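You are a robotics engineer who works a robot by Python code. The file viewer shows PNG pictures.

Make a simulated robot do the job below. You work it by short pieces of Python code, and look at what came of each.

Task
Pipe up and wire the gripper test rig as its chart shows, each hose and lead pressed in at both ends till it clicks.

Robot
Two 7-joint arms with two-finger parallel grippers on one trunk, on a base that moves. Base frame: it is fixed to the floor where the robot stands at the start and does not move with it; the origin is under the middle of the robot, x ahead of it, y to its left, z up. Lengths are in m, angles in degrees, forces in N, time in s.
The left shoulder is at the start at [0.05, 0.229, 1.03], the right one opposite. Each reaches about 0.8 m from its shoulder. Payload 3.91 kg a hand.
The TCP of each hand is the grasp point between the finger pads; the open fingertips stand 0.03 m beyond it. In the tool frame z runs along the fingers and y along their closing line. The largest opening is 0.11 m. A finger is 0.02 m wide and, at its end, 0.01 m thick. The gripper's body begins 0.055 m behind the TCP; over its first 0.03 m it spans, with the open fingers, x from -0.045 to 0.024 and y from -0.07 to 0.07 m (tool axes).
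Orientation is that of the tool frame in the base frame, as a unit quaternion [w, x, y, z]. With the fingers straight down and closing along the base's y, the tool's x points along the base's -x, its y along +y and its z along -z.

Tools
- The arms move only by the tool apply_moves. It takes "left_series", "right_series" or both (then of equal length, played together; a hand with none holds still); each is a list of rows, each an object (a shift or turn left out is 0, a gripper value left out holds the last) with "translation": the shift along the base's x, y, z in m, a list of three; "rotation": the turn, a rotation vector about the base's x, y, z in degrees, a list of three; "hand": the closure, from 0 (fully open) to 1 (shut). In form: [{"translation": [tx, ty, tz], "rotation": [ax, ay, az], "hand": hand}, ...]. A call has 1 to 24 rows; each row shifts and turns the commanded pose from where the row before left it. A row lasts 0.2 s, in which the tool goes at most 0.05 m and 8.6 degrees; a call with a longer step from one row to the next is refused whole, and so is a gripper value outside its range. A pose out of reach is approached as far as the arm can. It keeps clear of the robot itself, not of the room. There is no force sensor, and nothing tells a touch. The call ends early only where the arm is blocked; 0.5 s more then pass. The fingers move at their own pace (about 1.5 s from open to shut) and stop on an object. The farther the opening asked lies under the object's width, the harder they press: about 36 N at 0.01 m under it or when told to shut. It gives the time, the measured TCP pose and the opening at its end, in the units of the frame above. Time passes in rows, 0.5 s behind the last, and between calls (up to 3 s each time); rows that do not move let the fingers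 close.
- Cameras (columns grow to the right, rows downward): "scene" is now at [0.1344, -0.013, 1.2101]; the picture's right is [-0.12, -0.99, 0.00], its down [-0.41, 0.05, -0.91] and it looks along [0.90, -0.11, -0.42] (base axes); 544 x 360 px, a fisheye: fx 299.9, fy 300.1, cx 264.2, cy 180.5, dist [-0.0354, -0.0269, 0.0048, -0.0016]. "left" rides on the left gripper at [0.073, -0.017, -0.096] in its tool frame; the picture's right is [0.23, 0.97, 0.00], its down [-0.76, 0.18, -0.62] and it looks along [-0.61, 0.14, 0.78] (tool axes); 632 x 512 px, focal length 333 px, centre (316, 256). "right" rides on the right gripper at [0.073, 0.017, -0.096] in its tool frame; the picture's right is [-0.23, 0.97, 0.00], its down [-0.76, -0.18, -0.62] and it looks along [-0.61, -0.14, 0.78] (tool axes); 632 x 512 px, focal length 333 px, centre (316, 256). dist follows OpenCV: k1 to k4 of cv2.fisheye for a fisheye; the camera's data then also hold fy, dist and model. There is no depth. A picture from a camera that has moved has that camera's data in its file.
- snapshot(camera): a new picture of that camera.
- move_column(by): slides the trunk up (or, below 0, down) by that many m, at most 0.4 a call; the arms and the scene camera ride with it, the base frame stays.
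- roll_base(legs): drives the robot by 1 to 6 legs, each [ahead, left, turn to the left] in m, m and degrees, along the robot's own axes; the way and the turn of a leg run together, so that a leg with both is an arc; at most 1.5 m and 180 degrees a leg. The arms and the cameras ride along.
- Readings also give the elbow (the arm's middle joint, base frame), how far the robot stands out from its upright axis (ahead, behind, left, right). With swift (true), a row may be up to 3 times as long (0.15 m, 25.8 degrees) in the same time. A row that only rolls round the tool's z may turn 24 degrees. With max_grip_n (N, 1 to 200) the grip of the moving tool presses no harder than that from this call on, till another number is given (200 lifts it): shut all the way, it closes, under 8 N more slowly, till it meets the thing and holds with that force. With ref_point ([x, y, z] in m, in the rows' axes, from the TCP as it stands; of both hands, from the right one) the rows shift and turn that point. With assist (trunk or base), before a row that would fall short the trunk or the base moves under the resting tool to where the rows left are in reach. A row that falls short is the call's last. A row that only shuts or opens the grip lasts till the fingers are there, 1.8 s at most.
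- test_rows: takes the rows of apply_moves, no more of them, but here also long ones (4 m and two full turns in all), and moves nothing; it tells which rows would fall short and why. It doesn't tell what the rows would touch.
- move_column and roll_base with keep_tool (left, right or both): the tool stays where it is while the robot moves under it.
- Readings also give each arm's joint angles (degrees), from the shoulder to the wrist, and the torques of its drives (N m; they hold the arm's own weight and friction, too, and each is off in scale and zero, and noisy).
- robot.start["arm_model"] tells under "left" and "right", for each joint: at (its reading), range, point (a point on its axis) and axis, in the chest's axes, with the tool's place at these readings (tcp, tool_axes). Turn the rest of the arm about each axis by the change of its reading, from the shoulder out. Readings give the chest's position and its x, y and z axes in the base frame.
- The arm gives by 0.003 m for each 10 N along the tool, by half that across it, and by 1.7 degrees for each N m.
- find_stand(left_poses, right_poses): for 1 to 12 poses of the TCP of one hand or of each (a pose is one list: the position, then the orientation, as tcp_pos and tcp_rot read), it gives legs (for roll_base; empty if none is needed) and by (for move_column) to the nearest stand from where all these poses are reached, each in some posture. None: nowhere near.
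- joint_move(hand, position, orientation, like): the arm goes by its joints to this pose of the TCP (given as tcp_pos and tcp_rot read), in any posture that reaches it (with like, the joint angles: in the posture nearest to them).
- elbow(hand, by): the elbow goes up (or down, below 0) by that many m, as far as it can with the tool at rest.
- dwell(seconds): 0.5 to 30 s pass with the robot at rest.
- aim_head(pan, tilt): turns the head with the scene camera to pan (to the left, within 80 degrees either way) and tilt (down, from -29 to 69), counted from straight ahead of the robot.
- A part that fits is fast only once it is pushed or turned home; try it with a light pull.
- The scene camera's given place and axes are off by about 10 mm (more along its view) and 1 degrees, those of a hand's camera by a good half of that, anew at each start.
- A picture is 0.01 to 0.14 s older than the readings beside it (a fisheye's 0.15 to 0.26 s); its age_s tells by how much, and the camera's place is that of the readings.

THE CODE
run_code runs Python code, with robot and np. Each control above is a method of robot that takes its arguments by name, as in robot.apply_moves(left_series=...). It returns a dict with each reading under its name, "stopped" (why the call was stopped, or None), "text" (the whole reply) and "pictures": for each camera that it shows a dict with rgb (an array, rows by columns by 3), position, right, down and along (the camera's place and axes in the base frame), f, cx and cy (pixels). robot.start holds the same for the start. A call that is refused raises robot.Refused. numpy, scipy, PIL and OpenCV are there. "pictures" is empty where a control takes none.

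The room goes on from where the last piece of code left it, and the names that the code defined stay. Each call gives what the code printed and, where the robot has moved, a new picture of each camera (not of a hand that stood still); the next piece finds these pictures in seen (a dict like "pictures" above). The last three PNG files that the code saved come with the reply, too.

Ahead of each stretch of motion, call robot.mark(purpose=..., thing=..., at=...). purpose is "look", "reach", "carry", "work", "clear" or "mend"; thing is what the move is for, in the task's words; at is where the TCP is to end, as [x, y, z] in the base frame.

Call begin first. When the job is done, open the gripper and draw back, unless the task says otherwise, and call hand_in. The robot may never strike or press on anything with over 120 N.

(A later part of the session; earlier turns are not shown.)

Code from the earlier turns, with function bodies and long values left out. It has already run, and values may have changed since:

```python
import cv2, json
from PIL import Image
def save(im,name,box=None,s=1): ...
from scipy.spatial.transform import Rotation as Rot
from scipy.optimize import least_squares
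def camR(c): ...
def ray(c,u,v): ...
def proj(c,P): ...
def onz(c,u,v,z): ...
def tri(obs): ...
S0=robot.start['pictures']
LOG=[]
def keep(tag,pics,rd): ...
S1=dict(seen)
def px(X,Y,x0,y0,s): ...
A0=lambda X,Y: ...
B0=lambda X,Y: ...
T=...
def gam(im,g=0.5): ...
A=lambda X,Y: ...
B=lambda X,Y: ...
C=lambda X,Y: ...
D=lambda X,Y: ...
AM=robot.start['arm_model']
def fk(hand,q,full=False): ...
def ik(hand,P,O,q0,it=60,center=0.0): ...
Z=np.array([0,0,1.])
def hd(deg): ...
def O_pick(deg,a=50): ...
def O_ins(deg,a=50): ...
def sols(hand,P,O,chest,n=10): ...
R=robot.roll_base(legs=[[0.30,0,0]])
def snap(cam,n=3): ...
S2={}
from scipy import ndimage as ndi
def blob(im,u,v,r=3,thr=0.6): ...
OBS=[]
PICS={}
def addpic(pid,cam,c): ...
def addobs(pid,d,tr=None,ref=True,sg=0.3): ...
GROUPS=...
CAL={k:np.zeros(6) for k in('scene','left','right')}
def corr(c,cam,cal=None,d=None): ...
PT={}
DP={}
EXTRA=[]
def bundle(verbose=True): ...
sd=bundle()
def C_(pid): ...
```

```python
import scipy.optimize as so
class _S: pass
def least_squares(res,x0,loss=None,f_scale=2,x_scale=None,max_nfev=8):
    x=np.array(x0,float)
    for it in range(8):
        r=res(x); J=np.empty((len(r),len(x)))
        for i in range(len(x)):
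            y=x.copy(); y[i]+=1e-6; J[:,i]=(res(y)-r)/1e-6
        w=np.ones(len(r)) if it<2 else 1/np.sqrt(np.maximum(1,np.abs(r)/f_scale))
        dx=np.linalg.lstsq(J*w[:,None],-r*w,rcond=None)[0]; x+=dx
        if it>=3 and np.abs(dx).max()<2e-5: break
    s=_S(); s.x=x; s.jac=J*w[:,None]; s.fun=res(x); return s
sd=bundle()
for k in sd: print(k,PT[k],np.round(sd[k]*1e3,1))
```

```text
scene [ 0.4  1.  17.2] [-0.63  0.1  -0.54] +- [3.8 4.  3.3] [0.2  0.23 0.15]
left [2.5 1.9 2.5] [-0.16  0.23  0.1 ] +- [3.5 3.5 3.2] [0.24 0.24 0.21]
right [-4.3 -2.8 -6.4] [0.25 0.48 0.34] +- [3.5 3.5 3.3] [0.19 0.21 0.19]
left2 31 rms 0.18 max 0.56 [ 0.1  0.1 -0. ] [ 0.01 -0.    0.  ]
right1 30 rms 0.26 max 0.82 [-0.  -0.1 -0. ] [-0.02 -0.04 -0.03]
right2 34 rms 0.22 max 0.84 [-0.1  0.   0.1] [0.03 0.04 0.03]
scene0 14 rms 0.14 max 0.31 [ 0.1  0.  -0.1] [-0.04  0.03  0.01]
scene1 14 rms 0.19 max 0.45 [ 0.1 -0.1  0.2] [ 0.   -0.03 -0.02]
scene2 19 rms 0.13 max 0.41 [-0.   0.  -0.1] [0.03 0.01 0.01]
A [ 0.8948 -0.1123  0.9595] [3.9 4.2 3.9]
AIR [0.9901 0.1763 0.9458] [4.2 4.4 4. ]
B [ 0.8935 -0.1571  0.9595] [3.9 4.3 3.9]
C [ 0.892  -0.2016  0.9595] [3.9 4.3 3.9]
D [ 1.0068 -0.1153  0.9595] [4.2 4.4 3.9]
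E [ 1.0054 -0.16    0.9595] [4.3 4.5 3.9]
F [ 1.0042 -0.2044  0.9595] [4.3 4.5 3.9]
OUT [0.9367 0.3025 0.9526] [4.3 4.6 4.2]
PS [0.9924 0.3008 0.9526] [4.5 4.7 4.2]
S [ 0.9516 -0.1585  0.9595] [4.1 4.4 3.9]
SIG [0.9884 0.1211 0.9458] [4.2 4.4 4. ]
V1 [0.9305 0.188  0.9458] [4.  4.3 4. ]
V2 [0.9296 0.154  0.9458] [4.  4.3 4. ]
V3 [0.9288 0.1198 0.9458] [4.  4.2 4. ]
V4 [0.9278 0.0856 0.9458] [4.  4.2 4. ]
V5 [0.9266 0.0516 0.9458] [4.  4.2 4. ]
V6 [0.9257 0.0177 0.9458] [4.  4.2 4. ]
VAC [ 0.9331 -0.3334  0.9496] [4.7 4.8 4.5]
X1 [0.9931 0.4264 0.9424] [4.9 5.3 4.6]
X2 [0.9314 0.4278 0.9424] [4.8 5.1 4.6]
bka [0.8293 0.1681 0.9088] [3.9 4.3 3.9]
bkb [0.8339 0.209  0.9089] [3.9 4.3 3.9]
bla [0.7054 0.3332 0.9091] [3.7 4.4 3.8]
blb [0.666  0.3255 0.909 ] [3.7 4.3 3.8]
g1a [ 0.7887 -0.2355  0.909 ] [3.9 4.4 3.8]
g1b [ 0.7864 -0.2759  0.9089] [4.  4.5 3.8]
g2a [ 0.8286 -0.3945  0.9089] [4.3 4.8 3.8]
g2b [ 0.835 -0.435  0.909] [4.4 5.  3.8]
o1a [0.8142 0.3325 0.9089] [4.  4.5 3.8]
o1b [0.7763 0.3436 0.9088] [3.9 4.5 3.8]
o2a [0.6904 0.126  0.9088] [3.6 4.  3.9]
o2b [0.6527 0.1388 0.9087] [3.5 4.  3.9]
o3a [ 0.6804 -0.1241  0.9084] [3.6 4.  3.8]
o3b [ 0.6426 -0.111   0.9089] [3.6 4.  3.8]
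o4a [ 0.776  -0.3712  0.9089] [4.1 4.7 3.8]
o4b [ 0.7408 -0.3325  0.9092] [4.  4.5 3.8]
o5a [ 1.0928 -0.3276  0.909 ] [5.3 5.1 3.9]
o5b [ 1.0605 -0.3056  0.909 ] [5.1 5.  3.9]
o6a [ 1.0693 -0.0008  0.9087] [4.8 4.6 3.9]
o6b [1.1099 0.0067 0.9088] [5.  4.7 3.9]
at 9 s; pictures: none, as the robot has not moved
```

```python
def plen(pid,tr,pts,z=0.903):
    P=np.array([onz(C_(pid),*px(X,Y,*tr),z) for X,Y in pts]); return round(np.linalg.norm(np.diff(P,axis=0),axis=1).sum(),3)
t=(100,0,5)
print('g1',plen('right2',t,[(908,760),(815,410),(808,320),(770,190),(740,148),(700,130),(660,150),(647,195),(690,400),(810,780)]))
print('g2',plen('right2',t,[(580,935),(500,730),(440,600),(420,545),(360,450),(310,412),(275,420),(260,465),(300,570),(498,967)]))
print('o3',plen('right2',t,[(1092,432),(690,397),(520,355),(480,325),(468,280),(485,235),(530,222),(640,226),(720,246),(850,255),(1107,300)]))
print('o4',plen('right2',t,[(567,812),(440,680),(300,570),(110,405),(80,355),(80,315),(110,300),(160,318),(300,410),(480,550),(622,708)]))
print('o5',plen('right2',t,[(890,1372),(510,1258),(475,1235),(485,1205),(520,1194),(610,1215),(660,1240),(912,1317)]))
t=(170,90,5)
print('o1',plen('left2',t,[(1067,613),(840,500),(745,455),(635,390),(612,345),(635,303),(680,293),(775,332),(870,398),(1010,470),(1130,540)]))
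print('blue',plen('left2',t,[(1168,380),(980,362),(870,360),(828,342),(815,300),(840,258),(900,243),(1030,252),(1190,275)]))
print('black',plen('left2',t,[(712,552),(745,455),(775,330),(800,245),(850,175),(895,158),(935,180),(944,220),(915,310),(875,400),(840,500),(805,582)]))
print('o6',plen('left2',t,[(277,937),(510,935),(690,945),(720,965),(715,998),(650,1008),(520,998),(285,998)]))
print('o2',plen('left2',(0,0,1),[(297,128),(240,95),(190,62),(180,47),(182,34),(192,30),(222,46),(240,62),(309,108)]))
def Oq(q): return Rot.from_quat([q[1],q[2],q[3],q[0]]).as_matrix()
def quat(O): q=Rot.from_matrix(O).as_quat(); return [q[3],q[0],q[1],q[2]]
MOUNT={'left':dict(position=np.array([0.073,-0.017,-0.096]),right=np.array([0.23,0.97,0]),down=np.array([-0.76,0.18,-0.62]),along=np.array([-0.61,0.14,0.78]),f=332.9,cx=316.,cy=256.),
'right':dict(position=np.array([0.073,0.017,-0.096]),right=np.array([-0.23,0.97,0]),down=np.array([-0.76,-0.18,-0.62]),along=np.array([-0.61,-0.14,0.78]),f=332.9,cx=316.,cy=256.)}
for h in('left','right'):
    for L in LOG:
        if L['cam']==h:
            O=Oq(L['rd'][h+'_tcp_rot']); c=L['c']
            print(h,O.T@(c['position']-L['rd'][h+'_tcp_pos']),O.T@c['right'],O.T@c['down'],O.T@c['along'])
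out=[]
for h in('left','right'):
    im=cv2.resize(gam(S1[h]['rgb'],0.6),None,fx=2.5,fy=2.5,interpolation=cv2.INTER_CUBIC)
    for cc,col in((MOUNT[h],(255,0,0)),(corr(MOUNT[h],h),(0,255,0))):
        for sy in(-1,1):
            P=np.array([[0.01,sy*0.055,-0.03],[0.01,sy*0.055,0.03],[-0.01,sy*0.055,0.03],[-0.01,sy*0.055,-0.03]])
            cv2.polylines(im,[np.round((proj(cc,P)+.5)*2.5-.5).astype(np.int32)],False,col,1)
    save(im,h+'.png',(0,300,1580,1100),1)
```

```text
g1 0.457
g2 0.453
o3 0.458
o4 0.453
o5 0.459
o1 0.463
blue 0.294
black 0.359
o6 0.457
o2 0.455
left [ 0.0725 -0.0163 -0.0948] [0.2272 0.9738 0.0004] [-0.7619  0.178  -0.6227] [-0.6064  0.1411  0.7825]
left [ 0.0716 -0.0171 -0.0955] [ 0.2272  0.9739 -0.0018] [-0.7622  0.1768 -0.6227] [-0.606   0.1427  0.7826]
left [ 0.0724 -0.0153 -0.0947] [0.2282 0.9737 0.0025] [-0.7635  0.1804 -0.6201] [-0.6041  0.1396  0.7846]
right [ 0.0723  0.018  -0.0956] [-0.2297  0.9733 -0.0009] [-0.7598 -0.1799 -0.6248] [-0.6083 -0.1428  0.7807]
right [ 0.0749  0.0183 -0.0953] [-0.2305  0.9731 -0.0009] [-0.7597 -0.1805 -0.6249] [-0.6082 -0.1433  0.7808]
right [ 0.0741  0.0165 -0.096 ] [-0.2307  0.973  -0.0005] [-0.7586 -0.1802 -0.6261] [-0.6094 -0.1441  0.7797]
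at 9 s; pictures: left.png, right.png
```

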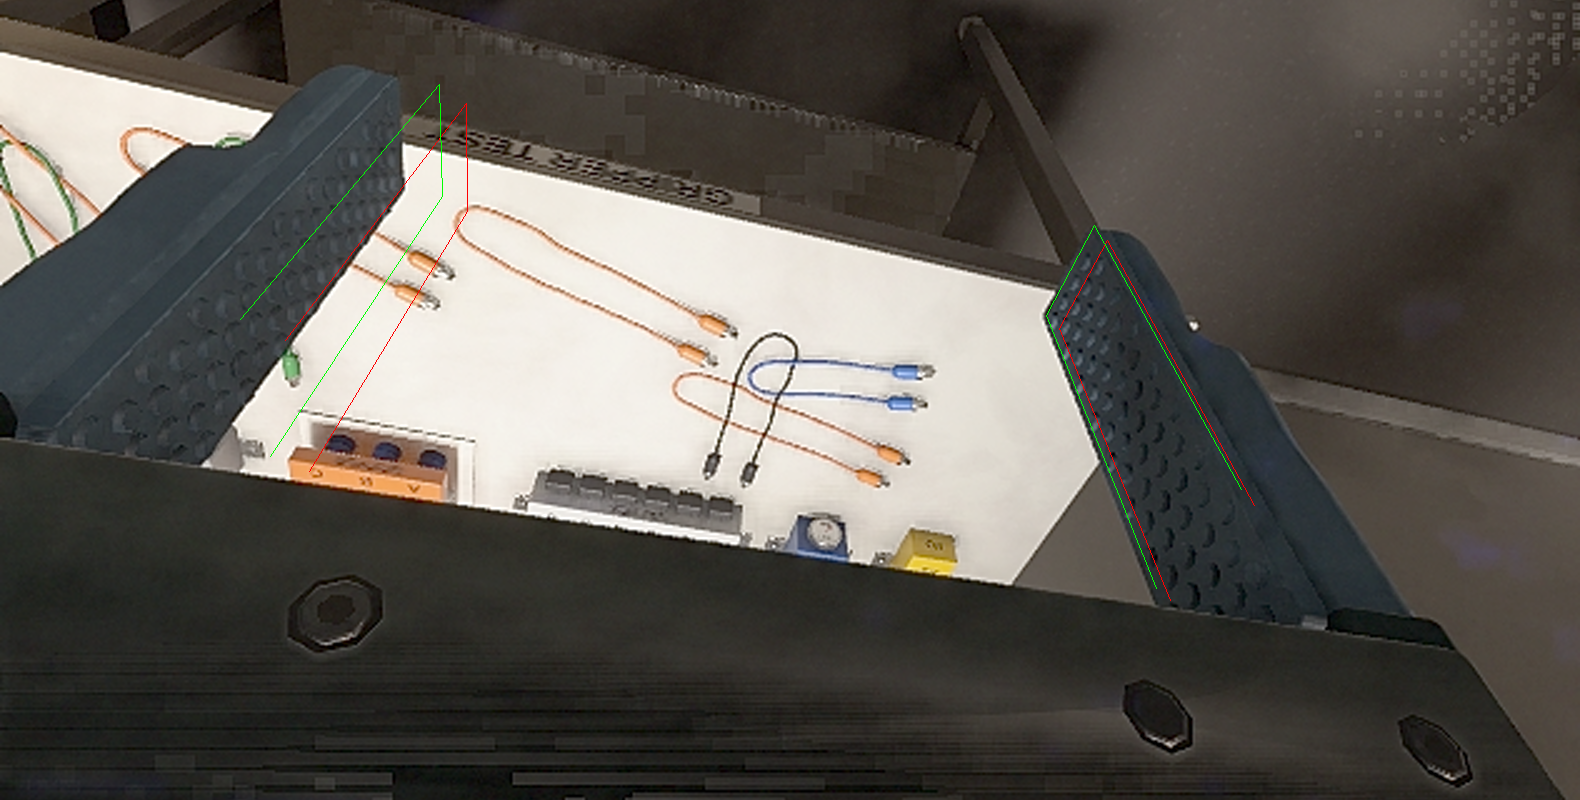

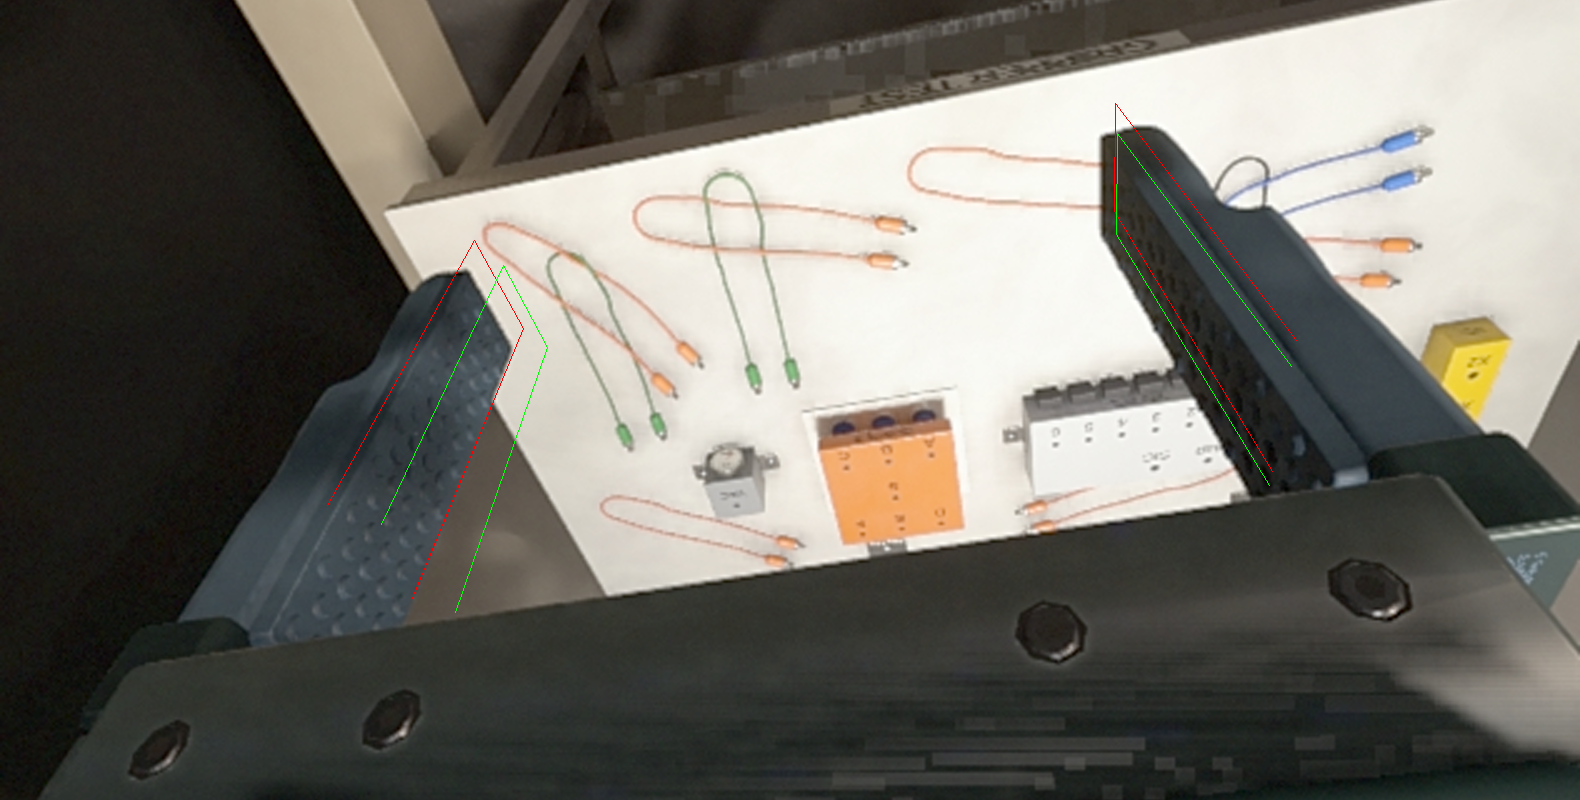

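```python
def tile(items,name,s,cols=None):
    ims=[cv2.resize(np.ascontiguousarray(im[b[1]:b[3],b[0]:b[2]]),None,fx=s,fy=s,interpolation=cv2.INTER_CUBIC) for im,b in items]
    cols=cols or len(ims); rows=[np.hstack(ims[i:i+cols]+[np.zeros_like(ims[0])]*(cols-len(ims[i:i+cols]))) for i in range(0,len(ims),cols)]
    Image.fromarray(np.vstack(rows)).save(name)
g=lambda im:gam(im,0.45)
tile([(g(S2['left']['rgb']),(110,140,180,210)),(g(S2['left']['rgb']),(400,195,470,265)),(g(S1['right']['rgb']),(150,210,220,280)),(g(S2['right']['rgb']),(420,160,490,230))],'a.png',10,2)
```

```text
at 9 s; pictures: a.png
```

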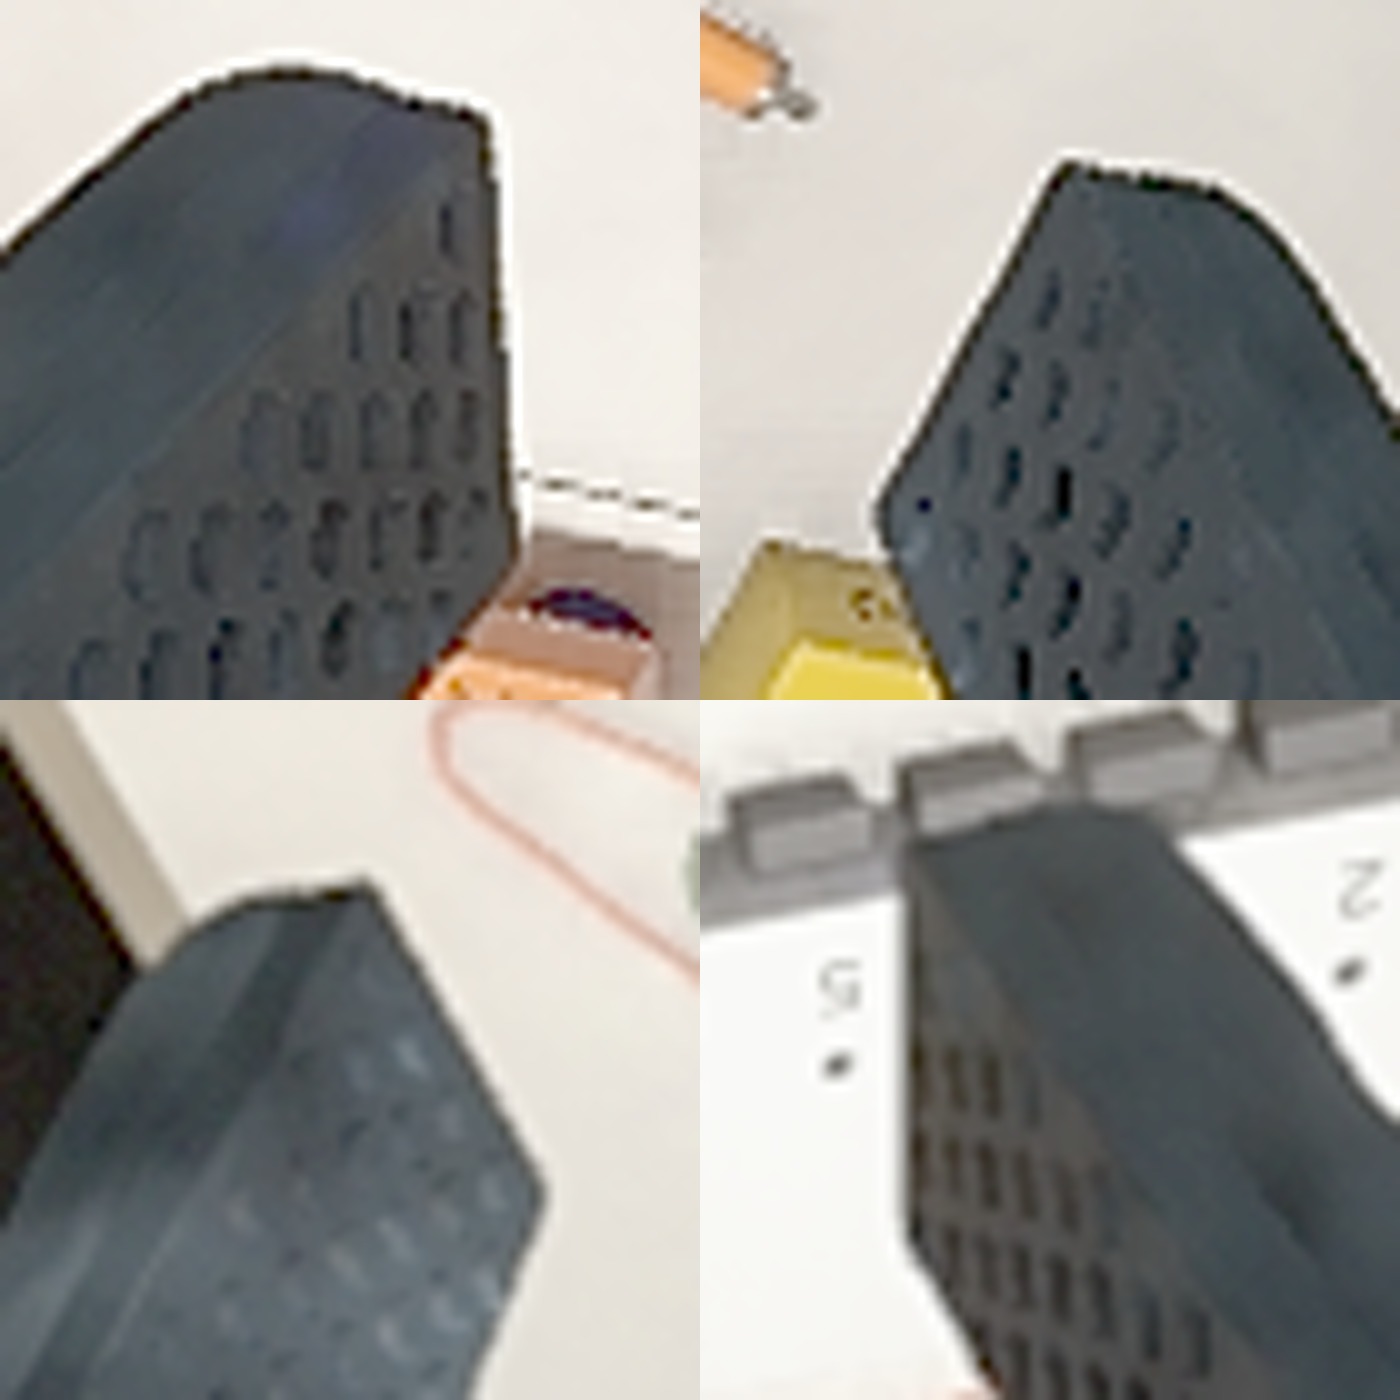

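```python
for h,sg_ in(('left',-1),('right',1)):
    MOUNT[h].update(position=np.array([0.073,sg_*0.0171,-0.0957]),right=np.array([-sg_*0.229,0.9734,0]),down=np.array([-0.761,-sg_*0.179,-0.6235]),along=np.array([-0.607,-sg_*0.1428,0.7817]))
FC={'left':np.array([px(493,115,110,140,10),px(521,555,110,140,10),px(365,160,400,195,10),px(172,515,400,195,10)]),
    'right':np.array([px(372,178,150,210,10),px(548,495,150,210,10),px(200,150,420,160,10),px(203,543,420,160,10)])}
FW=[0.009]
def fcorn(w,zt=0.03,y=0.055): return np.array([[w,-y,zt],[-w,-y,zt],[w,y,zt],[-w,y,zt]])
def ex_f(cal,P): return np.concatenate([((proj(corr(MOUNT[h],h,cal[h]),fcorn(FW[0]))-FC[h])/0.7).ravel() for h in FC])
for w in(0.0085,0.009,0.0095,0.01):
    tot=0
    for h in FC:
        f=lambda x:np.r_[(proj(corr(MOUNT[h],h,np.r_[x,CAL[h][3:]]),fcorn(w))-FC[h]).ravel()]
        s=so.least_squares(f,np.zeros(3)); print(w,h,s.x,np.round(s.fun,1))
```

```text
0.0085 left [0.0054 0.0014 0.0098] [-0.1  1.9 -0.5 -1.5 -0.7  1.4  1.5 -2.1]
0.0085 right [ 0.0007 -0.0035 -0.0011] [ 0.4  2.  -0.7 -0.8  0.2  1.1  0.  -2.5]
0.009 left [0.0054 0.0014 0.0096] [-0.1  0.8 -0.3 -0.3 -0.4  0.5  0.8 -1.1]
0.009 right [ 0.0007 -0.0036 -0.0013] [ 0.1  1.2 -0.   0.1  0.   0.1 -0.1 -1.4]
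0.0095 left [0.0054 0.0014 0.0094] [ 0.  -0.3 -0.1  0.9 -0.1 -0.4  0.2 -0.2]
0.0095 right [ 0.0006 -0.0036 -0.0015] [-0.2  0.4  0.6  0.9 -0.1 -0.8 -0.2 -0.3]
0.01 left [0.0055 0.0013 0.0092] [ 0.2 -1.3  0.2  2.1  0.1 -1.3 -0.5  0.7]
0.01 right [ 0.0006 -0.0036 -0.0017] [-0.5 -0.4  1.2  1.7 -0.3 -1.8 -0.4  0.8]
at 9 s; pictures: none, as the robot has not moved
```

```python
FW[0]=0.0093
EXTRA[:]=[ex_f]
sd=bundle()
for k in sd: print(k,PT[k],np.round(sd[k]*1e3,1))
print(ex_f(CAL,None)*.7)
```

```text
scene [-2.8  3.3 22.7] [-0.63  0.04 -0.65] +- [2.1 2.7 1.3] [0.2  0.18 0.1 ]
left [5.5 1.3 9.4] [-0.17  0.21 -0.05] +- [0.5 0.5 0.3] [0.22 0.18 0.11]
right [ 0.8 -3.6 -1.4] [0.23 0.46 0.16] +- [0.5 0.5 0.4] [0.18 0.15 0.1 ]
left2 31 rms 0.18 max 0.61 [-0.1  0.1  0.2] [ 0.   -0.    0.01]
right1 30 rms 0.27 max 0.82 [ 0.1 -0.2 -0.1] [-0.01 -0.05 -0.06]
right2 34 rms 0.22 max 0.85 [-0.1  0.1  0. ] [0.04 0.05 0.03]
scene0 14 rms 0.13 max 0.28 [-0.1  0.1 -0.2] [-0.02  0.05  0.01]
scene1 14 rms 0.20 max 0.49 [ 0.3 -0.2  0.2] [-0.01 -0.05 -0.04]
scene2 19 rms 0.13 max 0.41 [ 0.   0.1 -0.1] [0.02 0.01 0.03]
A [ 0.8979 -0.1084  0.9553] [2.4 1.5 2.4]
AIR [0.9921 0.1799 0.9414] [3.  2.  2.5]
B [ 0.8968 -0.1532  0.9553] [2.4 1.6 2.4]
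C [ 0.8955 -0.1976  0.9553] [2.4 1.6 2.4]
D [ 1.0098 -0.1112  0.9553] [2.9 1.7 2.4]
E [ 1.0086 -0.1558  0.9553] [3.  1.8 2.4]
F [ 1.0076 -0.2002  0.9553] [3.  1.8 2.4]
OUT [0.9384 0.3058 0.9481] [3.  2.4 3. ]
PS [0.994  0.3041 0.9481] [3.3 2.5 3. ]
S [ 0.9549 -0.1544  0.9553] [2.7 1.7 2.4]
SIG [0.9907 0.1249 0.9414] [3.  1.9 2.5]
V1 [0.9326 0.1915 0.9414] [2.7 1.9 2.5]
V2 [0.9318 0.1575 0.9414] [2.6 1.8 2.5]
V3 [0.9311 0.1235 0.9414] [2.7 1.8 2.5]
V4 [0.9302 0.0894 0.9414] [2.7 1.7 2.5]
V5 [0.9292 0.0554 0.9414] [2.6 1.7 2.5]
V6 [0.9284 0.0215 0.9414] [2.6 1.6 2.5]
VAC [ 0.937  -0.3294  0.9454] [3.4 2.2 3.4]
X1 [0.9943 0.4294 0.9379] [3.7 3.4 3.5]
X2 [0.9327 0.4306 0.9379] [3.6 3.2 3.5]
bka [0.8316 0.1714 0.9046] [2.6 2.  2.4]
bkb [0.836  0.2122 0.9047] [2.6 2.1 2.4]
bla [0.7075 0.3357 0.9048] [2.2 2.3 2.3]
blb [0.6682 0.328  0.9048] [2.1 2.2 2.3]
g1a [ 0.7923 -0.2318  0.9048] [2.4 1.8 2.3]
g1b [ 0.7902 -0.2722  0.9047] [2.4 1.9 2.3]
g2a [ 0.8327 -0.3909  0.9047] [2.8 2.3 2.4]
g2b [ 0.8393 -0.4314  0.9048] [2.8 2.4 2.4]
o1a [0.816  0.3352 0.9047] [2.5 2.4 2.4]
o1b [0.7782 0.3463 0.9045] [2.4 2.4 2.4]
o2a [0.693  0.129  0.9046] [2.1 1.7 2.4]
o2b [0.6554 0.1418 0.9045] [2.  1.7 2.4]
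o3a [ 0.6838 -0.1207  0.9042] [2.  1.5 2.3]
o3b [ 0.646  -0.1076  0.9048] [1.9 1.4 2.3]
o4a [ 0.78   -0.3676  0.9048] [2.6 2.1 2.4]
o4b [ 0.7447 -0.3289  0.905 ] [2.3 2.  2.3]
o5a [ 1.0967 -0.3234  0.9048] [4.2 2.5 2.4]
o5b [ 1.0643 -0.3015  0.9048] [4.  2.4 2.4]
o6a [1.0718 0.0033 0.9045] [3.8 2.1 2.4]
o6b [1.1123 0.0109 0.9046] [4.1 2.2 2.4]
[ 0.1863 -0.1587 -0.0607  0.0951 -0.361   0.3196  0.2401 -0.2664 -0.111   0.2841  0.2141  0.2109  0.1023 -0.0858 -0.1434 -0.3911]
at 9 s; pictures: none, as the robot has not moved
```

```python
CH=lambda: np.array(R['chest position'])
def track(hand,q,poses,chest=None,center=10):
    out=[]; chest=CH() if chest is None else chest
    for P,O in poses:
        q,e=ik(hand,np.array(P)-chest,O,q,it=25,center=center); out.append((np.round(q).astype(int).tolist(),round(e,4)))
    return out
for nm,h,P,O in [('g1 pre','left',(0.72,-0.235,1.0),O_pick(3)),('g1 pick','left',(0.775,-0.232,0.925),O_pick(3)),('PS','left',(0.98,0.304,0.99),O_ins(0)),('X2','left',(0.92,0.43,0.98),O_ins(0)),('trail','left',(0.8,-0.08,0.925),O_pick(-100))]:
    print(nm,h,[np.round(q).astype(int).tolist() for q in sols(h,P,O,CH(),16)])
print(robot.find_stand(left_poses=[[0.775,-0.232,0.925]+quat(O_pick(3)),[0.98,0.304,0.99]+quat(O_ins(0))]))
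```

```text
g1 pre left []
g1 pick left []
PS left [[85, 41, -103, 69, -115, 40, -137], [48, 27, -28, 69, 30, -66, 14], [43, 10, 0, 69, 10, -72, -4]]
X2 left [[56, 58, -61, 76, 61, -47, 19], [34, 25, 6, 76, -153, 74, 168], [92, -10, 117, 76, 126, 54, 93], [41, 50, -33, 76, 51, -57, 10], [79, 60, -97, 76, -109, 35, -153], [40, 8, 29, 76, 7, -79, -30], [34, 27, 4, 76, 29, -73, -10]]
trail left [[51, 8, -58, 62, 89, -66, 113], [60, 12, -77, 62, -73, 56, -69], [40, -3, -31, 62, 65, -81, 109]]
{'stopped': None, 'text': 'legs: [[0.075, -0.075, 0.0]]\nby: 0.0', 'legs': [[0.075, -0.075, 0.0]], 'by': 0.0, 'pictures': {}}
at 9 s; pictures: scene
```

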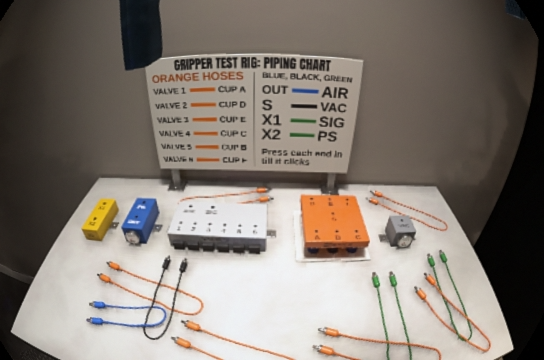

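```python
AX={h:np.round(fk(h,[0]*7,True)[3]) for h in('left','right')}
print(AX['left'].tolist())
def rax(a,th):
    K=np.array([[0,-a[2],a[1]],[a[2],0,-a[0]],[-a[1],a[0],0]]); return np.eye(3)+np.sin(th)*K+(1-np.cos(th))*K@K
O0=np.diag([-1.,1,-1])
wrap=lambda a:(a+180)%360-180
def aik(h,P,O,base=(0.3,0,0),cz=1.248,psis=np.arange(-180,180,5)):
    Rb=rax(Z,np.radians(base[2])); P=Rb.T@(np.array(P)-[base[0],base[1],cz]); O=Rb.T@O
    s=np.array([0.05,0.229 if h=='left' else -0.229,0]); w=P-0.19*O[:,2]-s; D=np.linalg.norm(w); ax=AX[h]
    e=np.array([0.02,0,-0.31]); f=np.array([-0.02,0,-0.3]); a,b=np.linalg.norm(e),np.linalg.norm(f)
    cs=(D*D-a*a-b*b)/(2*a*b)
    if abs(cs)>1: return np.zeros((0,9))
    q4=np.arccos(cs)+np.arctan(0.02/0.31)+np.arctan(0.02/0.3)
    R4=rax(ax[3],q4); w0=e+R4@f; u0=w0/D; v0=e-u0*(e@u0); v0/=np.linalg.norm(v0); F0=np.array([u0,v0,np.cross(u0,v0)]).T
    u=w/D; dn=-Z+u*u[2]; dn/=np.linalg.norm(dn); out=np.cross(u,dn)*(1 if h=='left' else -1)
    res=[]; rg=np.array(AM[h]['range'])
    for psi in psis:
        v=np.cos(np.radians(psi))*dn+np.sin(np.radians(psi))*out
        Rs=np.array([u,v,np.cross(u,v)]).T@F0.T
        E=Rot.from_matrix(Rs).as_euler('YXZ',degrees=True)
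        W=Rot.from_matrix((Rs@R4).T@O@O0.T).as_euler('ZYZ',degrees=True)
        for E_ in(E,[E[0]+180,180-E[1],E[2]+180]):
            for W_ in(W,[W[0]+180,-W[1],W[2]+180]):
                q=wrap(np.array([E_[0]*ax[0][1],E_[1]*ax[1][0],E_[2]*ax[2][2],np.degrees(q4),W_[0]*ax[4][2],W_[1]*ax[5][1],W_[2]*ax[6][2]]))
                m=np.minimum(q-rg[:,0],rg[:,1]-q).min()
                if m>0: res.append(np.r_[q,m,psi])
    return np.array(res).reshape(-1,9)
import warnings; warnings.filterwarnings('ignore')
r_=aik('left',(0.98,0.304,0.99),O_ins(0)); print(np.round(r_[r_[:,8]==40])); print(fk('left',r_[0,:7]))
def best(h,P,O,**k):
    r_=aik(h,P,O,**k); r_=r_[(r_[:,8]>=0)&(r_[:,8]<=120)]
    if len(r_)==0: return None
    return r_[r_[:,7].argmax()]
HEAD=dict(g1a=3,g1b=3,g2a=8,g2b=8,o1a=75,o1b=75,o2a=68,o2b=68,o3a=75,o3b=75,o4a=45,o4b=45,o5a=60,o5b=60,o6a=-100,o6b=-100,bla=100,blb=100,bka=-6,bkb=-6)
for k in HEAD:
    O=O_pick(HEAD[k]); P=PT[k]-O@[-0.005,0,0.025]; s=k+' '
    for h in('left','right'):
        s+=h[0]+':'
        for y in(-0.2,-0.1,0,0.1,0.2):
            b=best(h,P,O,base=(0.3,y,0)); s+='%4s'%('-' if b is None else int(b[7]))
        s+='   '
    print(s)
for k in ['X1','X2','PS','OUT','AIR','SIG','V1','V3','V6','A','C','D','E','F','S','VAC']:
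    s='%4s '%k
    for h in('left','right'):
        s+=h[0]+':'
        for y in(-0.2,-0.1,0,0.1,0.2):
            m=[]
            for yaw in(-25,0,25):
                O=O_ins(yaw); P=PT[k]+[0,0,0.02]-O@[-0.005,0,0.025]
                b=best(h,P,O,base=(0.3,y,0),psis=np.arange(0,121,10)); m.append('-' if b is None else str(int(b[7])))
            s+=' %9s'%'/'.join(m)
        s+='   '
    print(s)
```

```text
[[0.0, -1.0, 0.0], [1.0, 0.0, 0.0], [-0.0, -0.0, 1.0], [-0.0, -1.0, -0.0], [-0.0, -0.0, 1.0], [-0.0, -1.0, -0.0], [-0.0, -0.0, 1.0]]
[[  48.   27.  -29.   69.   31.  -66.   15.   49.   40.]
 [  48.   27.  -29.   69. -149.   66. -165.    7.   40.]]
(array([ 0.68  ,  0.3043, -0.2579]), array([[-0.7661, -0.0001,  0.6427],
       [-0.0001,  1.    ,  0.0001],
       [-0.6427,  0.    , -0.7661]]))
g1a l:  29  13   -   -   -   r:  36  27  25  29  39   
g1b l:  24   5   -   -   -   r:  32  25  25  32  44   
g2a l:   -   -   -   -   -   r:  33  35  43  58  61   
g2b l:   -   -   -   -   -   r:  34  39  46  67  45   
o1a l:  36  26  22  19  17   r:   -   -   -  16  34   
o1b l:  35  25  19  18  16   r:   -   -   -  17  36   
o2a l:  17  13  15   7   -   r:   5  24  38  29  25   
o2b l:  18  11  15   7   -   r:   3  22  34  23  19   
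o3a l:  12   0   -   -   -   r:  33  28  28  34  46   
o3b l:  13   2   -   -   -   r:  29  21  20  26  38   
o4a l:   -   -   -   -   -   r:  32  39  51  69  37   
o4b l:   -   -   -   -   -   r:  25  29  39  56  61   
o5a l:   -   -   -   -   -   r:   -   -   -   -   -   
o5b l:   -   -   -   -   -   r:   -   -   -   -   -   
o6a l:   -   -   -   -   -   r:   -   -   -   -   -   
o6b l:   -   -   -   -   -   r:   -   -   -   -   -   
bla l:  22  16  15  13  11   r:   -   -   -  20  38   
blb l:  20  13  14  14  13   r:   -   -   4  24  42   
bka l:  40  34  33  39  36   r:   -   -   1  22  35   
bkb l:  46  37  33  37  42   r:   -   -   -  14  31   
  X1 l:     -/-/-   -/28/40  34/54/57  55/65/56  60/57/48   r:     -/-/-     -/-/-     -/-/-     -/-/-     -/-/-   
  X2 l:   -/13/40  32/57/65  61/66/59  65/57/49  58/53/42   r:     -/-/-     -/-/-     -/-/-     -/-/-     -/-/-   
  PS l:   -/39/47  43/59/60  59/64/53  59/55/45  48/42/30   r:     -/-/-     -/-/-     -/-/-     -/-/-    -/-/12   
 OUT l:  41/62/65  65/64/56  64/56/47  58/54/42  56/49/37   r:     -/-/-     -/-/-     -/-/-     -/-/-   -/11/22   
 AIR l:  48/62/59  61/62/51  57/52/42  45/38/26   29/21/-   r:     -/-/-     -/-/-     -/-/-    -/6/18  13/28/36   
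 SIG l:  57/66/54  61/57/48  51/45/34  37/29/15    19/8/-   r:     -/-/-     -/-/-     -/-/6   -/20/29  25/38/44   
  V1 l:  68/61/55  61/54/46  57/53/42  54/47/35  39/31/18   r:     -/-/-     -/-/-     -/-/3   -/15/25  21/34/42   
  V3 l:  64/55/48  57/53/42  57/52/40  45/36/24   28/18/1   r:     -/-/-     -/-/-    -/8/19  15/28/37  34/45/53   
  V6 l:  56/52/42  56/52/40  45/36/24   28/18/1     7/-/-   r:     -/-/-    -/8/20  16/29/38  34/45/53  42/53/56   
   A l:  48/46/34  43/34/22   26/15/-     5/-/-     -/-/-   r:   4/18/29  25/37/46  35/47/47  40/43/47  43/45/52   
   C l:  45/36/24   28/17/3     8/-/-     -/-/-     -/-/-   r:  23/35/44  34/46/47  39/43/46  42/44/51  49/51/62   
   D l:  44/37/24   28/19/-     2/-/-     -/-/-     -/-/-   r:    -/-/11   3/24/32  29/41/46  44/54/57  54/62/52   
   E l:  37/30/15    20/9/-     -/-/-     -/-/-     -/-/-   r:   -/12/22  18/32/39  36/47/52  50/58/57  58/60/46   
   F l:   30/22/-     9/-/-     -/-/-     -/-/-     -/-/-   r:   -/22/31  27/39/45  43/53/57  53/62/54  56/55/37   
   S l:  46/38/26   29/20/3     9/-/-     -/-/-     -/-/-   r:   6/22/31  27/39/47  43/54/60  44/58/65  52/63/67   
 VAC l:    17/5/-     -/-/-     -/-/-     -/-/-     -/-/-   r:  41/53/58  42/54/59  49/57/66  58/67/61  64/57/31
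at 9 s; pictures: none, as the robot has not moved
```

```python
G0=np.array([-0.005,0,0.025])
def show(h,P,O,base,step=15):
    r_=aik(h,P,O,base=base,psis=np.arange(0,135,step)); print(np.round(r_).astype(int))
b=(0.3,-0.13,0)
O=O_pick(3); show('left',PT['g1a']-O@G0,O,b); show('left',PT['g1a']-O@(G0+[0,0,0.07])+[0,0,0.03],O,b)
O=O_ins(0); show('left',PT['PS']+[0,0,0.02]-O@G0,O,b)
O=O_ins(-20); show('left',np.array([0.75,0.15,1.05])-O@G0,O,b)
```

```text
[[  16  -19  -48   83  -39  -76 -128    4    0]
 [  16  -19  -48   83  141   76   52    4    0]
 [  24  -13  -57   83  -30  -82 -120   10   15]
 [  24  -13  -57   83  150   82   60   10   15]
 [  33   -8  -67   83  -20  -86 -110   15   30]
 [  33   -8  -67   83  160   86   70    4   30]
 [  43   -5  -77   83   -9  -88 -101   18   45]
 [  52   -4  -88   83    2  -89  -91   19   60]
 [  62   -4  -98   83   13  -88  -81   19   75]
 [  71   -7 -109   83   23  -85  -71   16   90]
 [  71   -7 -109   83 -157   85  109    7   90]
 [  80  -11 -119   83   33  -80  -62   12  105]
 [  80  -11 -119   83 -147   80  118   12  105]
 [  89  -16 -128   83   43  -74  -54    7  120]
 [  89  -16 -128   83 -137   74  126    7  120]]
[[  14  -20  -54   98  -41  -91 -134    3    0]
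 [  14  -20  -54   98  139   91   46    3    0]
 [  24  -14  -61   98  -31  -98 -124    9   15]
 [  24  -14  -61   98  149   98   56    9   15]
 [  35  -10  -69   98  -19 -103 -114   12   30]
 [  35  -10  -69   98  161  103   66    3   30]
 [  45   -6  -77   98   -7 -106 -102    9   45]
 [  56   -5  -86   98    6 -106  -90    9   60]
 [  68   -5  -95   98   19 -103  -79   12   75]
 [  68   -5  -95   98 -161  103  101    3   75]
 [  79   -7 -104   98   30  -98  -68   16   90]
 [  79   -7 -104   98 -150   98  112   14   90]
 [  89  -10 -113   98   41  -92  -59   13  105]
 [  89  -10 -113   98 -139   92  121   13  105]
 [ 100  -15 -120   98   50  -83  -51    8  120]
 [ 100  -15 -120   98 -130   83  129    8  120]]
[[  47   17   15   57   15  -70  -23   40    0]
 [  46   24    2   57   25  -67  -15   47   15]
 [  46   24    2   57 -155   67  165    7   15]
 [  47   31  -12   57   36  -63   -9   52   30]
 [  47   31  -12   57 -144   63  171    1   30]
 [  50   37  -26   57   46  -59   -2   55   45]
 [  55   43  -43   57   56  -53    3   55   60]
 [  63   47  -62   57   66  -47    8   55   75]
 [  73   50  -83   57   77  -40   11   55   90]
 [  73   50  -83   57 -103   40 -169    3   90]
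 [  84   49 -104   57   88  -33   13   43  105]
 [  84   49 -104   57  -92   33 -167    5  105]
 [  93   46 -125   57  103  -25   12   22  120]
 [  93   46 -125   57  -77   25 -168    4  120]]
[[  14   19   14  132   38 -108   -8    7   15]
 [  14   19   14  132 -142  108  172    0   15]
 [  11   33    8  132   46  -98    2   12   30]
 [   9   46    3  132   52  -88   11   12   45]
 [   9   46    3  132 -128   88 -169    3   45]
 [   9   59   -4  132   57  -76   20   12   60]
 [   9   59   -4  132 -123   76 -160   12   60]
 [  15   73  -16  132   60  -65   27   12   75]
 [  15   73  -16  132 -120   65 -153   12   75]
 [  59   84  -66  132   61  -53   35   12   90]
 [  59   84  -66  132 -119   53 -145   12   90]
 [ -37  103   24  132   61  -40   44   12  105]
 [ -37  103   24  132 -119   40 -136   12  105]
 [ -26  116    7  132   56  -29   57   12  120]
 [ -26  116    7  132 -124   29 -123   12  120]]
at 9 s; pictures: none, as the robot has not moved
```

```python
def OR(yaw,el,roll): return O_ins(yaw,el)@rax(Z,np.radians(roll))
print(np.abs(OR(3,40,180)-O_pick(3)).max())
O=O_pick(3); Ppre=PT['g1a']-O@(G0+[0,0,0.05])+[0,0,0.09]
r_=aik('left',Ppre,O,base=b,psis=[60,75,90]); print(Ppre,np.round(r_))
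q0=np.array(R['left_joint angles']); q1=r_[r_[:,8]==75][0,:7]
for s in np.linspace(0,1,11):
    p,o,pts,_=fk('left',q0+(q1-q0)*s,True); c=np.array([0.3,-0.13,1.248]); print(round(s,1),p+c,o[:,2],'elbow',pts[3]+c,'wrist',pts[5]+c)
```

```text
1.1796119636642288e-16
[ 0.7382 -0.2346  1.0468] [[  60.   -6.  -81.   99.   10. -108.  -95.    7.   60.]
 [  72.   -5.  -90.   99.   22. -105.  -83.   10.   75.]
 [  72.   -5.  -90.   99. -158.  105.   97.    6.   75.]
 [  83.   -5.  -99.   99.   34. -100.  -73.   15.   90.]
 [  83.   -5.  -99.   99. -146.  100.  107.   15.   90.]]
0.0 [ 0.565  -0.0167  1.4045] [-0.0004  0.0003 -1.    ] elbow [0.5327 0.2459 1.4518] wrist [ 0.5651 -0.0168  1.5945]
0.1 [ 0.5636 -0.1044  1.3818] [-0.2062 -0.3212 -0.9243] elbow [0.5617 0.2281 1.4351] wrist [ 0.6028 -0.0435  1.5574]
0.2 [ 0.5627 -0.1838  1.3808] [-0.371  -0.6012 -0.7077] elbow [0.5883 0.2098 1.4136] wrist [ 0.6333 -0.0696  1.5153]
0.3 [ 0.5771 -0.2498  1.3927] [-0.4145 -0.8151 -0.4046] elbow [0.6116 0.1911 1.388 ] wrist [ 0.6559 -0.095   1.4696]
0.4 [ 0.6134 -0.2997  1.4019] [-0.299  -0.9486 -0.1041] elbow [0.6309 0.1719 1.3587] wrist [ 0.6703 -0.1195  1.4217]
0.5 [ 0.6679 -0.3318  1.3924] [-0.0439 -0.9939  0.1015] elbow [0.6458 0.1525 1.3265] wrist [ 0.6763 -0.143   1.3731]
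0.6 [ 0.7275 -0.3455  1.3539] [ 0.2817 -0.9476  0.1506] elbow [0.6556 0.1329 1.2922] wrist [ 0.674  -0.1654  1.3253]
0.7 [ 0.7749 -0.3406  1.2865] [ 0.5853 -0.81    0.0353] elbow [0.6602 0.1131 1.2566] wrist [ 0.6638 -0.1867  1.2798]
0.8 [ 0.7955 -0.3183  1.2007] [ 0.7855 -0.5872 -0.1953] elbow [0.6594 0.0933 1.2207] wrist [ 0.6463 -0.2066  1.2378]
0.9 [ 0.7821 -0.2812  1.1144] [ 0.8414 -0.2945 -0.4532] elbow [0.6532 0.0736 1.1854] wrist [ 0.6223 -0.2252  1.2005]
1.0 [ 0.7382 -0.2347  1.0468] [ 0.7651  0.0401 -0.6427] elbow [0.6418 0.0539 1.1515] wrist [ 0.5928 -0.2423  1.1689]
at 9 s; pictures: none, as the robot has not moved
```

```python
from scipy.spatial.transform import Slerp
from scipy.interpolate import PchipInterpolator
CMD={}; GRIP={'left':0.0,'right':0.0}; HIST=[]
def meas(h,rd=None):
    rd=R if rd is None else rd
    return np.array(rd[h+'_tcp_pos'],float),Oq(rd[h+'_tcp_rot'])
def sync(*hs):
    for h in hs or('left','right'): CMD[h]=meas(h)
def ease(n): t=np.arange(1,n+1)/n; return 0.5*t+0.5*(3*t*t-2*t**3)
def sample(f,vmax=0.04,wmax=8.0,n=None,e=True):
    # f: s in [0,1] -> (P,O); rows equally paced
    ss=np.linspace(0,1,121); ps=[f(s) for s in ss]
    c=np.r_[0,np.cumsum([max(np.linalg.norm(b[0]-a[0])/vmax,np.degrees(Rot.from_matrix(b[1]@a[1].T).magnitude())/wmax,1e-9) for a,b in zip(ps,ps[1:])])]
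    N=int(np.ceil(c[-1]-1e-6))+(1 if e and c[-1]>2 else 0); N=max(N,n or 1)
    w=np.ones(N)
    if e and N>2: w[0]=w[-1]=0.5
    return [f(np.interp(x,c,ss)) for x in np.cumsum(w)/w.sum()*c[-1]]
def line(A,B):
    rv=Rot.from_matrix(B[1]@A[1].T).as_rotvec()
    return lambda s:(A[0]+(np.array(B[0])-A[0])*s,Rot.from_rotvec(rv*s).as_matrix()@A[1])
def torows(h,poses,hand=None,start=None):
    P,O=start or CMD[h]; rows=[]
    for i,(p,o) in enumerate(poses):
        r_={'translation':(np.array(p)-P).tolist(),'rotation':np.degrees(Rot.from_matrix(o@O.T).as_rotvec()).tolist()}
        if hand is not None:
            v=hand[i] if isinstance(hand,(list,tuple,np.ndarray)) else hand
            if v is not None: r_['hand']=float(v)
        rows.append(r_); P,O=np.array(p),o
    return rows
def report(h):
    p,o=meas(h); e=(p-CMD[h][0])*1e3; a=np.degrees(Rot.from_matrix(o@CMD[h][1].T).as_rotvec())
    print(h,'t',R['t'],'tcp',p,'err mm',np.round(e,1),'deg',np.round(a,2),'w',R[h+'_gripper_width'],'q',np.round(R[h+'_joint angles']).astype(int).tolist(),'STOPPED '+str(R['stopped']) if R['stopped'] else '')
def play(h,poses,hand=None,quiet=False,**kw):
    global R
    n=len(poses); k=int(np.ceil(n/24)); m=int(np.ceil(n/k))
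    for i in range(0,n,m):
        hh=hand[i:i+m] if isinstance(hand,(list,tuple,np.ndarray)) else hand
        R=robot.apply_moves(**{h+'_series':torows(h,poses[i:i+m],hh)},**kw)
        CMD[h]=(np.array(poses[i:i+m][-1][0]),poses[i:i+m][-1][1])
        HIST.append((h,CMD[h],{a:b for a,b in R.items() if a not in('pictures','text')}))
        if R['stopped'] or np.linalg.norm(meas(h)[0]-CMD[h][0])>0.012:
            report(h); print(R['text']); raise RuntimeError('stopped')
    if not quiet: report(h)
def test(h,poses,start=None):
    rows=torows(h,poses,None,start)
    while len(rows)>24:
        poses=poses[::-2][::-1]; rows=torows(h,poses,None,start)
    t=robot.test_rows(**{h+'_series':rows}); print(t['text']); return t
robot.mark(purpose='reach',thing='green lead',at=Ppre.tolist())
R=robot.roll_base(legs=[[0,-0.13,0]]); sync(); print(R['text'])
qm=q0+(q1-q0)*np.array([.6,.6,.6,.6,.3,.25,.3])
for s in np.linspace(0,1,6):
    p,o,pts,_=fk('left',qm+(q1-qm)*s,True); c=CH(); print(round(s,1),p+c,o[:,2],'wrist',pts[5]+c)
p,o=fk('left',qm); poses=sample(line(CMD['left'],(p+CH(),o)),0.045)
print(len(poses)); t=test('left',poses); print({k:v for k,v in t.items() if k!='text'})
```

```text
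t: 11.1
left_tcp_pos: [0.5636, -0.02, 1.4054]
left_tcp_rot: [0.001, 0.0, 1.0, 0.001]
left_gripper_width: 0.11
left_joint angles: [137.1, 31.8, -75.8, 99.7, -38.7, 115.4, -94.3]
left_joint torques: [7.36, -0.09, 4.62, -3.58, 0.06, 0.09, 0.04]
left_elbow: [0.5309, 0.2463, 1.4522]
right_tcp_pos: [0.6279, -0.266, 1.464]
right_tcp_rot: [0.0, 0.001, 1.0, 0.003]
right_gripper_width: 0.1101
right_joint angles: [156.2, 25.5, -106.8, 77.5, -33.7, 115.5, -123.5]
right_joint torques: [7.92, -1.34, 3.26, -3.45, 0.01, -0.06, -0.02]
right_elbow: [0.4703, -0.4777, 1.5126]
trunk travel left (down, up): [-0.468, 0.035]
robot x, y, heading: [0.2995, -0.1307, 0.0]
stands out: [0.374, 0.295, 0.44, 0.418]
chest position: [0.2991, -0.1325, 1.2483]
chest axes: [[1.0, 0.0, 0.0], [0.0, 1.0, 0.0015], [0.0, -0.0015, 1.0]]
head pan, tilt: [-0.1, 34.0]
0.0 [ 0.5286 -0.2691  1.255 ] [-0.7606 -0.5326 -0.3713] wrist [ 0.6731 -0.1679  1.3256]
0.2 [ 0.5743 -0.3514  1.2797] [-0.48   -0.8759 -0.0487] wrist [ 0.6656 -0.185   1.2889]
0.4 [ 0.6561 -0.3908  1.2672] [ 0.0158 -0.9976  0.0677] wrist [ 0.6532 -0.2013  1.2543]
0.6 [ 0.7322 -0.3799  1.2053] [ 0.504  -0.8589 -0.0909] wrist [ 0.6365 -0.2167  1.2225]
0.8 [ 0.7635 -0.3229  1.1171] [ 0.777  -0.4822 -0.4046] wrist [ 0.6159 -0.2312  1.194 ]
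1.0 [ 0.7373 -0.2372  1.0471] [ 0.7651  0.0401 -0.6427] wrist [ 0.5919 -0.2448  1.1692]
10
every row is in reach
{'stopped': None, 'every row is in reach': '', 'pictures': {}}
at 11 s; pictures: scene, right, left
```

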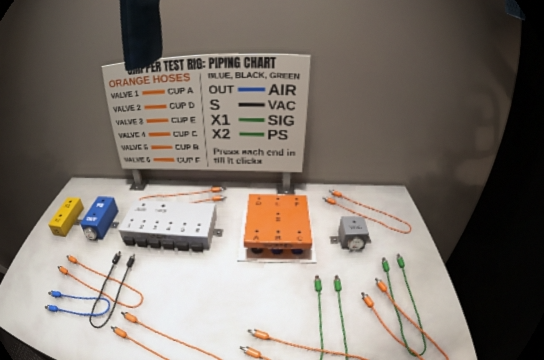

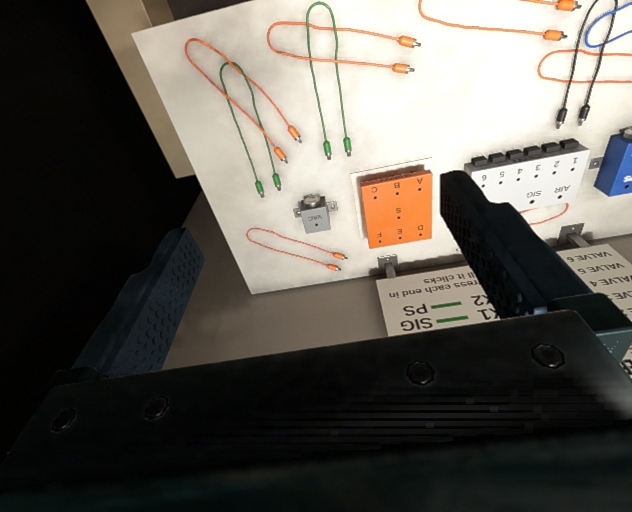

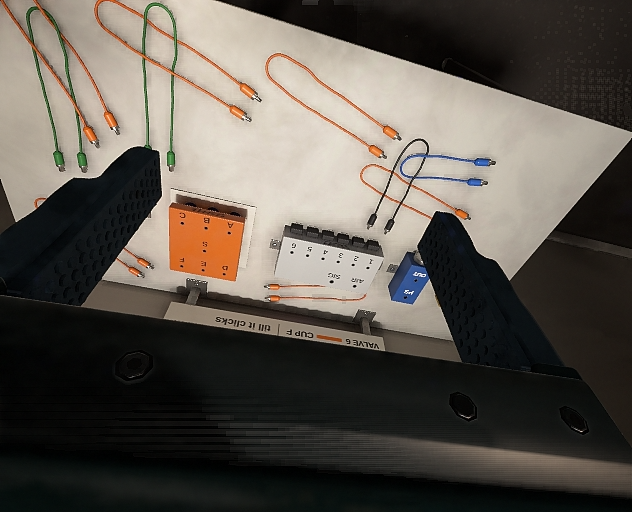

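```python
SOCK=['A','B','C','D','E','F','S','VAC','V1','V2','V3','V4','V5','V6','AIR','SIG','OUT','PS','X1','X2']
def cam_of(h,c,rd=None):
    # mean of the camera's own data and of the TCP reading
    p,o=meas(h,rd); Rm=o@camR(MOUNT[h]); pp=p+o@MOUNT[h]['position']
    R2=camR(c); Rm=Rot.from_rotvec(0.5*Rot.from_matrix(R2@Rm.T).as_rotvec()).as_matrix()@Rm
    d=dict(c); d.update(position=(pp+c['position'])/2,right=Rm[:,0],down=Rm[:,1],along=Rm[:,2]); return d
def auto(pid,names=SOCK,r=3,sg=0.3,add=True,mx=0.55):
    c=C_(pid); im=c['rgb']; got={}
    for k in names:
        if (PT[k]-c['position'])@c['along']<0.03: continue
        u,v=proj(c,PT[k]); D=np.linalg.norm(PT[k]-c['position']); rad=0.004*c['f']/D
        b=blob(im,u,v,max(r,rad+2))
        if b is None or b[3]>mx or np.hypot(b[0]-u,b[1]-v)>r+rad or b[2]>2.2*np.pi*rad**2+6: continue
        if im[int(v)-8:int(v)+9,int(u)-8:int(u)+9].max(2).mean()<70: continue
        got[k]=(round(b[0]-u,1),round(b[1]-v,1))
        if add: OBS.append((pid,k,b[0],b[1],sg))
    print(pid,got)
for h in('left','right'):
    addpic(h+'3',h,cam_of(h,snap(h,3)[0])); auto(h+'3')
sd=bundle()
qn=np.array(R['left_joint angles']); 
Pw=np.array([0.63,-0.17,1.19]); Ow=rax(np.array([1.,0,0]),np.radians(-35))@CMD['left'][1]
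poses=sample(line(CMD['left'],(Pw,Ow)),0.045); tr=track('left',qn,poses); print(tr[-1])
qm=np.array(tr[-1][0])
for s in np.linspace(0,1,6):
    p,o,pts,_=fk('left',qm+(q1-qm)*s,True); c=CH(); print(round(s,1),p+c,o[:,2],'wrist',pts[5]+c)
t=test('left',poses)
```

```text
left3 {'A': (np.float64(-0.1), np.float64(0.6)), 'B': (np.float64(0.1), np.float64(0.6)), 'C': (np.float64(-0.0), np.float64(0.7)), 'D': (np.float64(-0.1), np.float64(0.5)), 'E': (np.float64(-0.1), np.float64(0.5)), 'F': (np.float64(-0.1), np.float64(0.4)), 'S': (np.float64(-0.1), np.float64(0.5)), 'V1': (np.float64(-0.1), np.float64(0.5)), 'V2': (np.float64(-0.0), np.float64(0.5)), 'V3': (np.float64(0.0), np.float64(0.5)), 'V4': (np.float64(-0.0), np.float64(0.5)), 'V5': (np.float64(-0.1), np.float64(0.6)), 'V6': (np.float64(-0.1), np.float64(0.5)), 'AIR': (np.float64(-0.1), np.float64(0.5)), 'SIG': (np.float64(-0.1), np.float64(0.5)), 'OUT': (np.float64(-0.2), np.float64(0.4)), 'PS': (np.float64(-0.1), np.float64(0.5))}
right3 {'A': (np.float64(0.5), np.float64(0.5)), 'B': (np.float64(0.7), np.float64(0.4)), 'C': (np.float64(0.6), np.float64(0.5)), 'D': (np.float64(0.5), np.float64(0.5)), 'E': (np.float64(0.5), np.float64(0.4)), 'F': (np.float64(0.5), np.float64(0.4)), 'S': (np.float64(0.5), np.float64(0.4)), 'VAC': (np.float64(0.6), np.float64(0.5)), 'V1': (np.float64(0.5), np.float64(0.6)), 'V2': (np.float64(0.5), np.float64(0.5)), 'V3': (np.float64(0.5), np.float64(0.5)), 'V4': (np.float64(0.5), np.float64(0.5)), 'V5': (np.float64(0.5), np.float64(0.5)), 'AIR': (np.float64(0.5), np.float64(0.6)), 'SIG': (np.float64(0.4), np.float64(0.7)), 'PS': (np.float64(0.2), np.float64(0.7))}
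scene [-3.   2.9 22.9] [-0.62  0.01 -0.66] +- [2.1 2.6 1.2] [0.2  0.17 0.1 ]
left [5.4 1.3 9.4] [-0.17  0.27 -0.06] +- [0.5 0.5 0.3] [0.19 0.16 0.1 ]
right [ 0.7 -3.6 -1.3] [0.23 0.49 0.15] +- [0.4 0.5 0.4] [0.17 0.13 0.1 ]
left2 31 rms 0.18 max 0.60 [-0.   0.1  0.4] [ 0.   -0.03  0.01]
left3 17 rms 0.04 max 0.09 [-0.2 -0.  -0.1] [-0.    0.03  0.  ]
right1 30 rms 0.27 max 0.83 [ 0.3 -0.1 -0.1] [-0.01 -0.07 -0.06]
right2 34 rms 0.22 max 0.87 [ 0.1  0.3 -0. ] [0.05 0.03 0.03]
right3 16 rms 0.04 max 0.08 [-0.3 -0.3  0. ] [-0.02  0.04  0.  ]
scene0 14 rms 0.13 max 0.28 [-0.1  0.1 -0.2] [-0.02  0.05  0.01]
scene1 14 rms 0.20 max 0.49 [ 0.3 -0.2  0.2] [-0.01 -0.05 -0.04]
scene2 19 rms 0.13 max 0.41 [ 0.   0.2 -0.1] [0.03 0.01 0.03]
([101, 30, -82, 121, -76, 62, -88], np.float64(0.0))
0.0 [ 0.6267 -0.1713  1.1866] [-0.0065 -0.5665 -0.824 ] wrist [ 0.6279 -0.0637  1.3432]
0.2 [ 0.5866 -0.2698  1.2419] [-0.2735 -0.8973 -0.3464] wrist [ 0.6386 -0.0994  1.3078]
0.4 [ 0.6329 -0.3241  1.2956] [-0.0389 -0.9905  0.1318] wrist [ 0.6404 -0.1359  1.2706]
0.6 [ 0.726  -0.3349  1.2678] [ 0.4898 -0.8533  0.1791] wrist [ 0.633  -0.1727  1.2337]
0.8 [ 0.7767 -0.303   1.1582] [ 0.8425 -0.4933 -0.2165] wrist [ 0.6166 -0.2092  1.1993]
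1.0 [ 0.7373 -0.2372  1.0471] [ 0.7651  0.0401 -0.6427] wrist [ 0.5919 -0.2448  1.1692]
every row is in reach
at 11 s; pictures: scene
```

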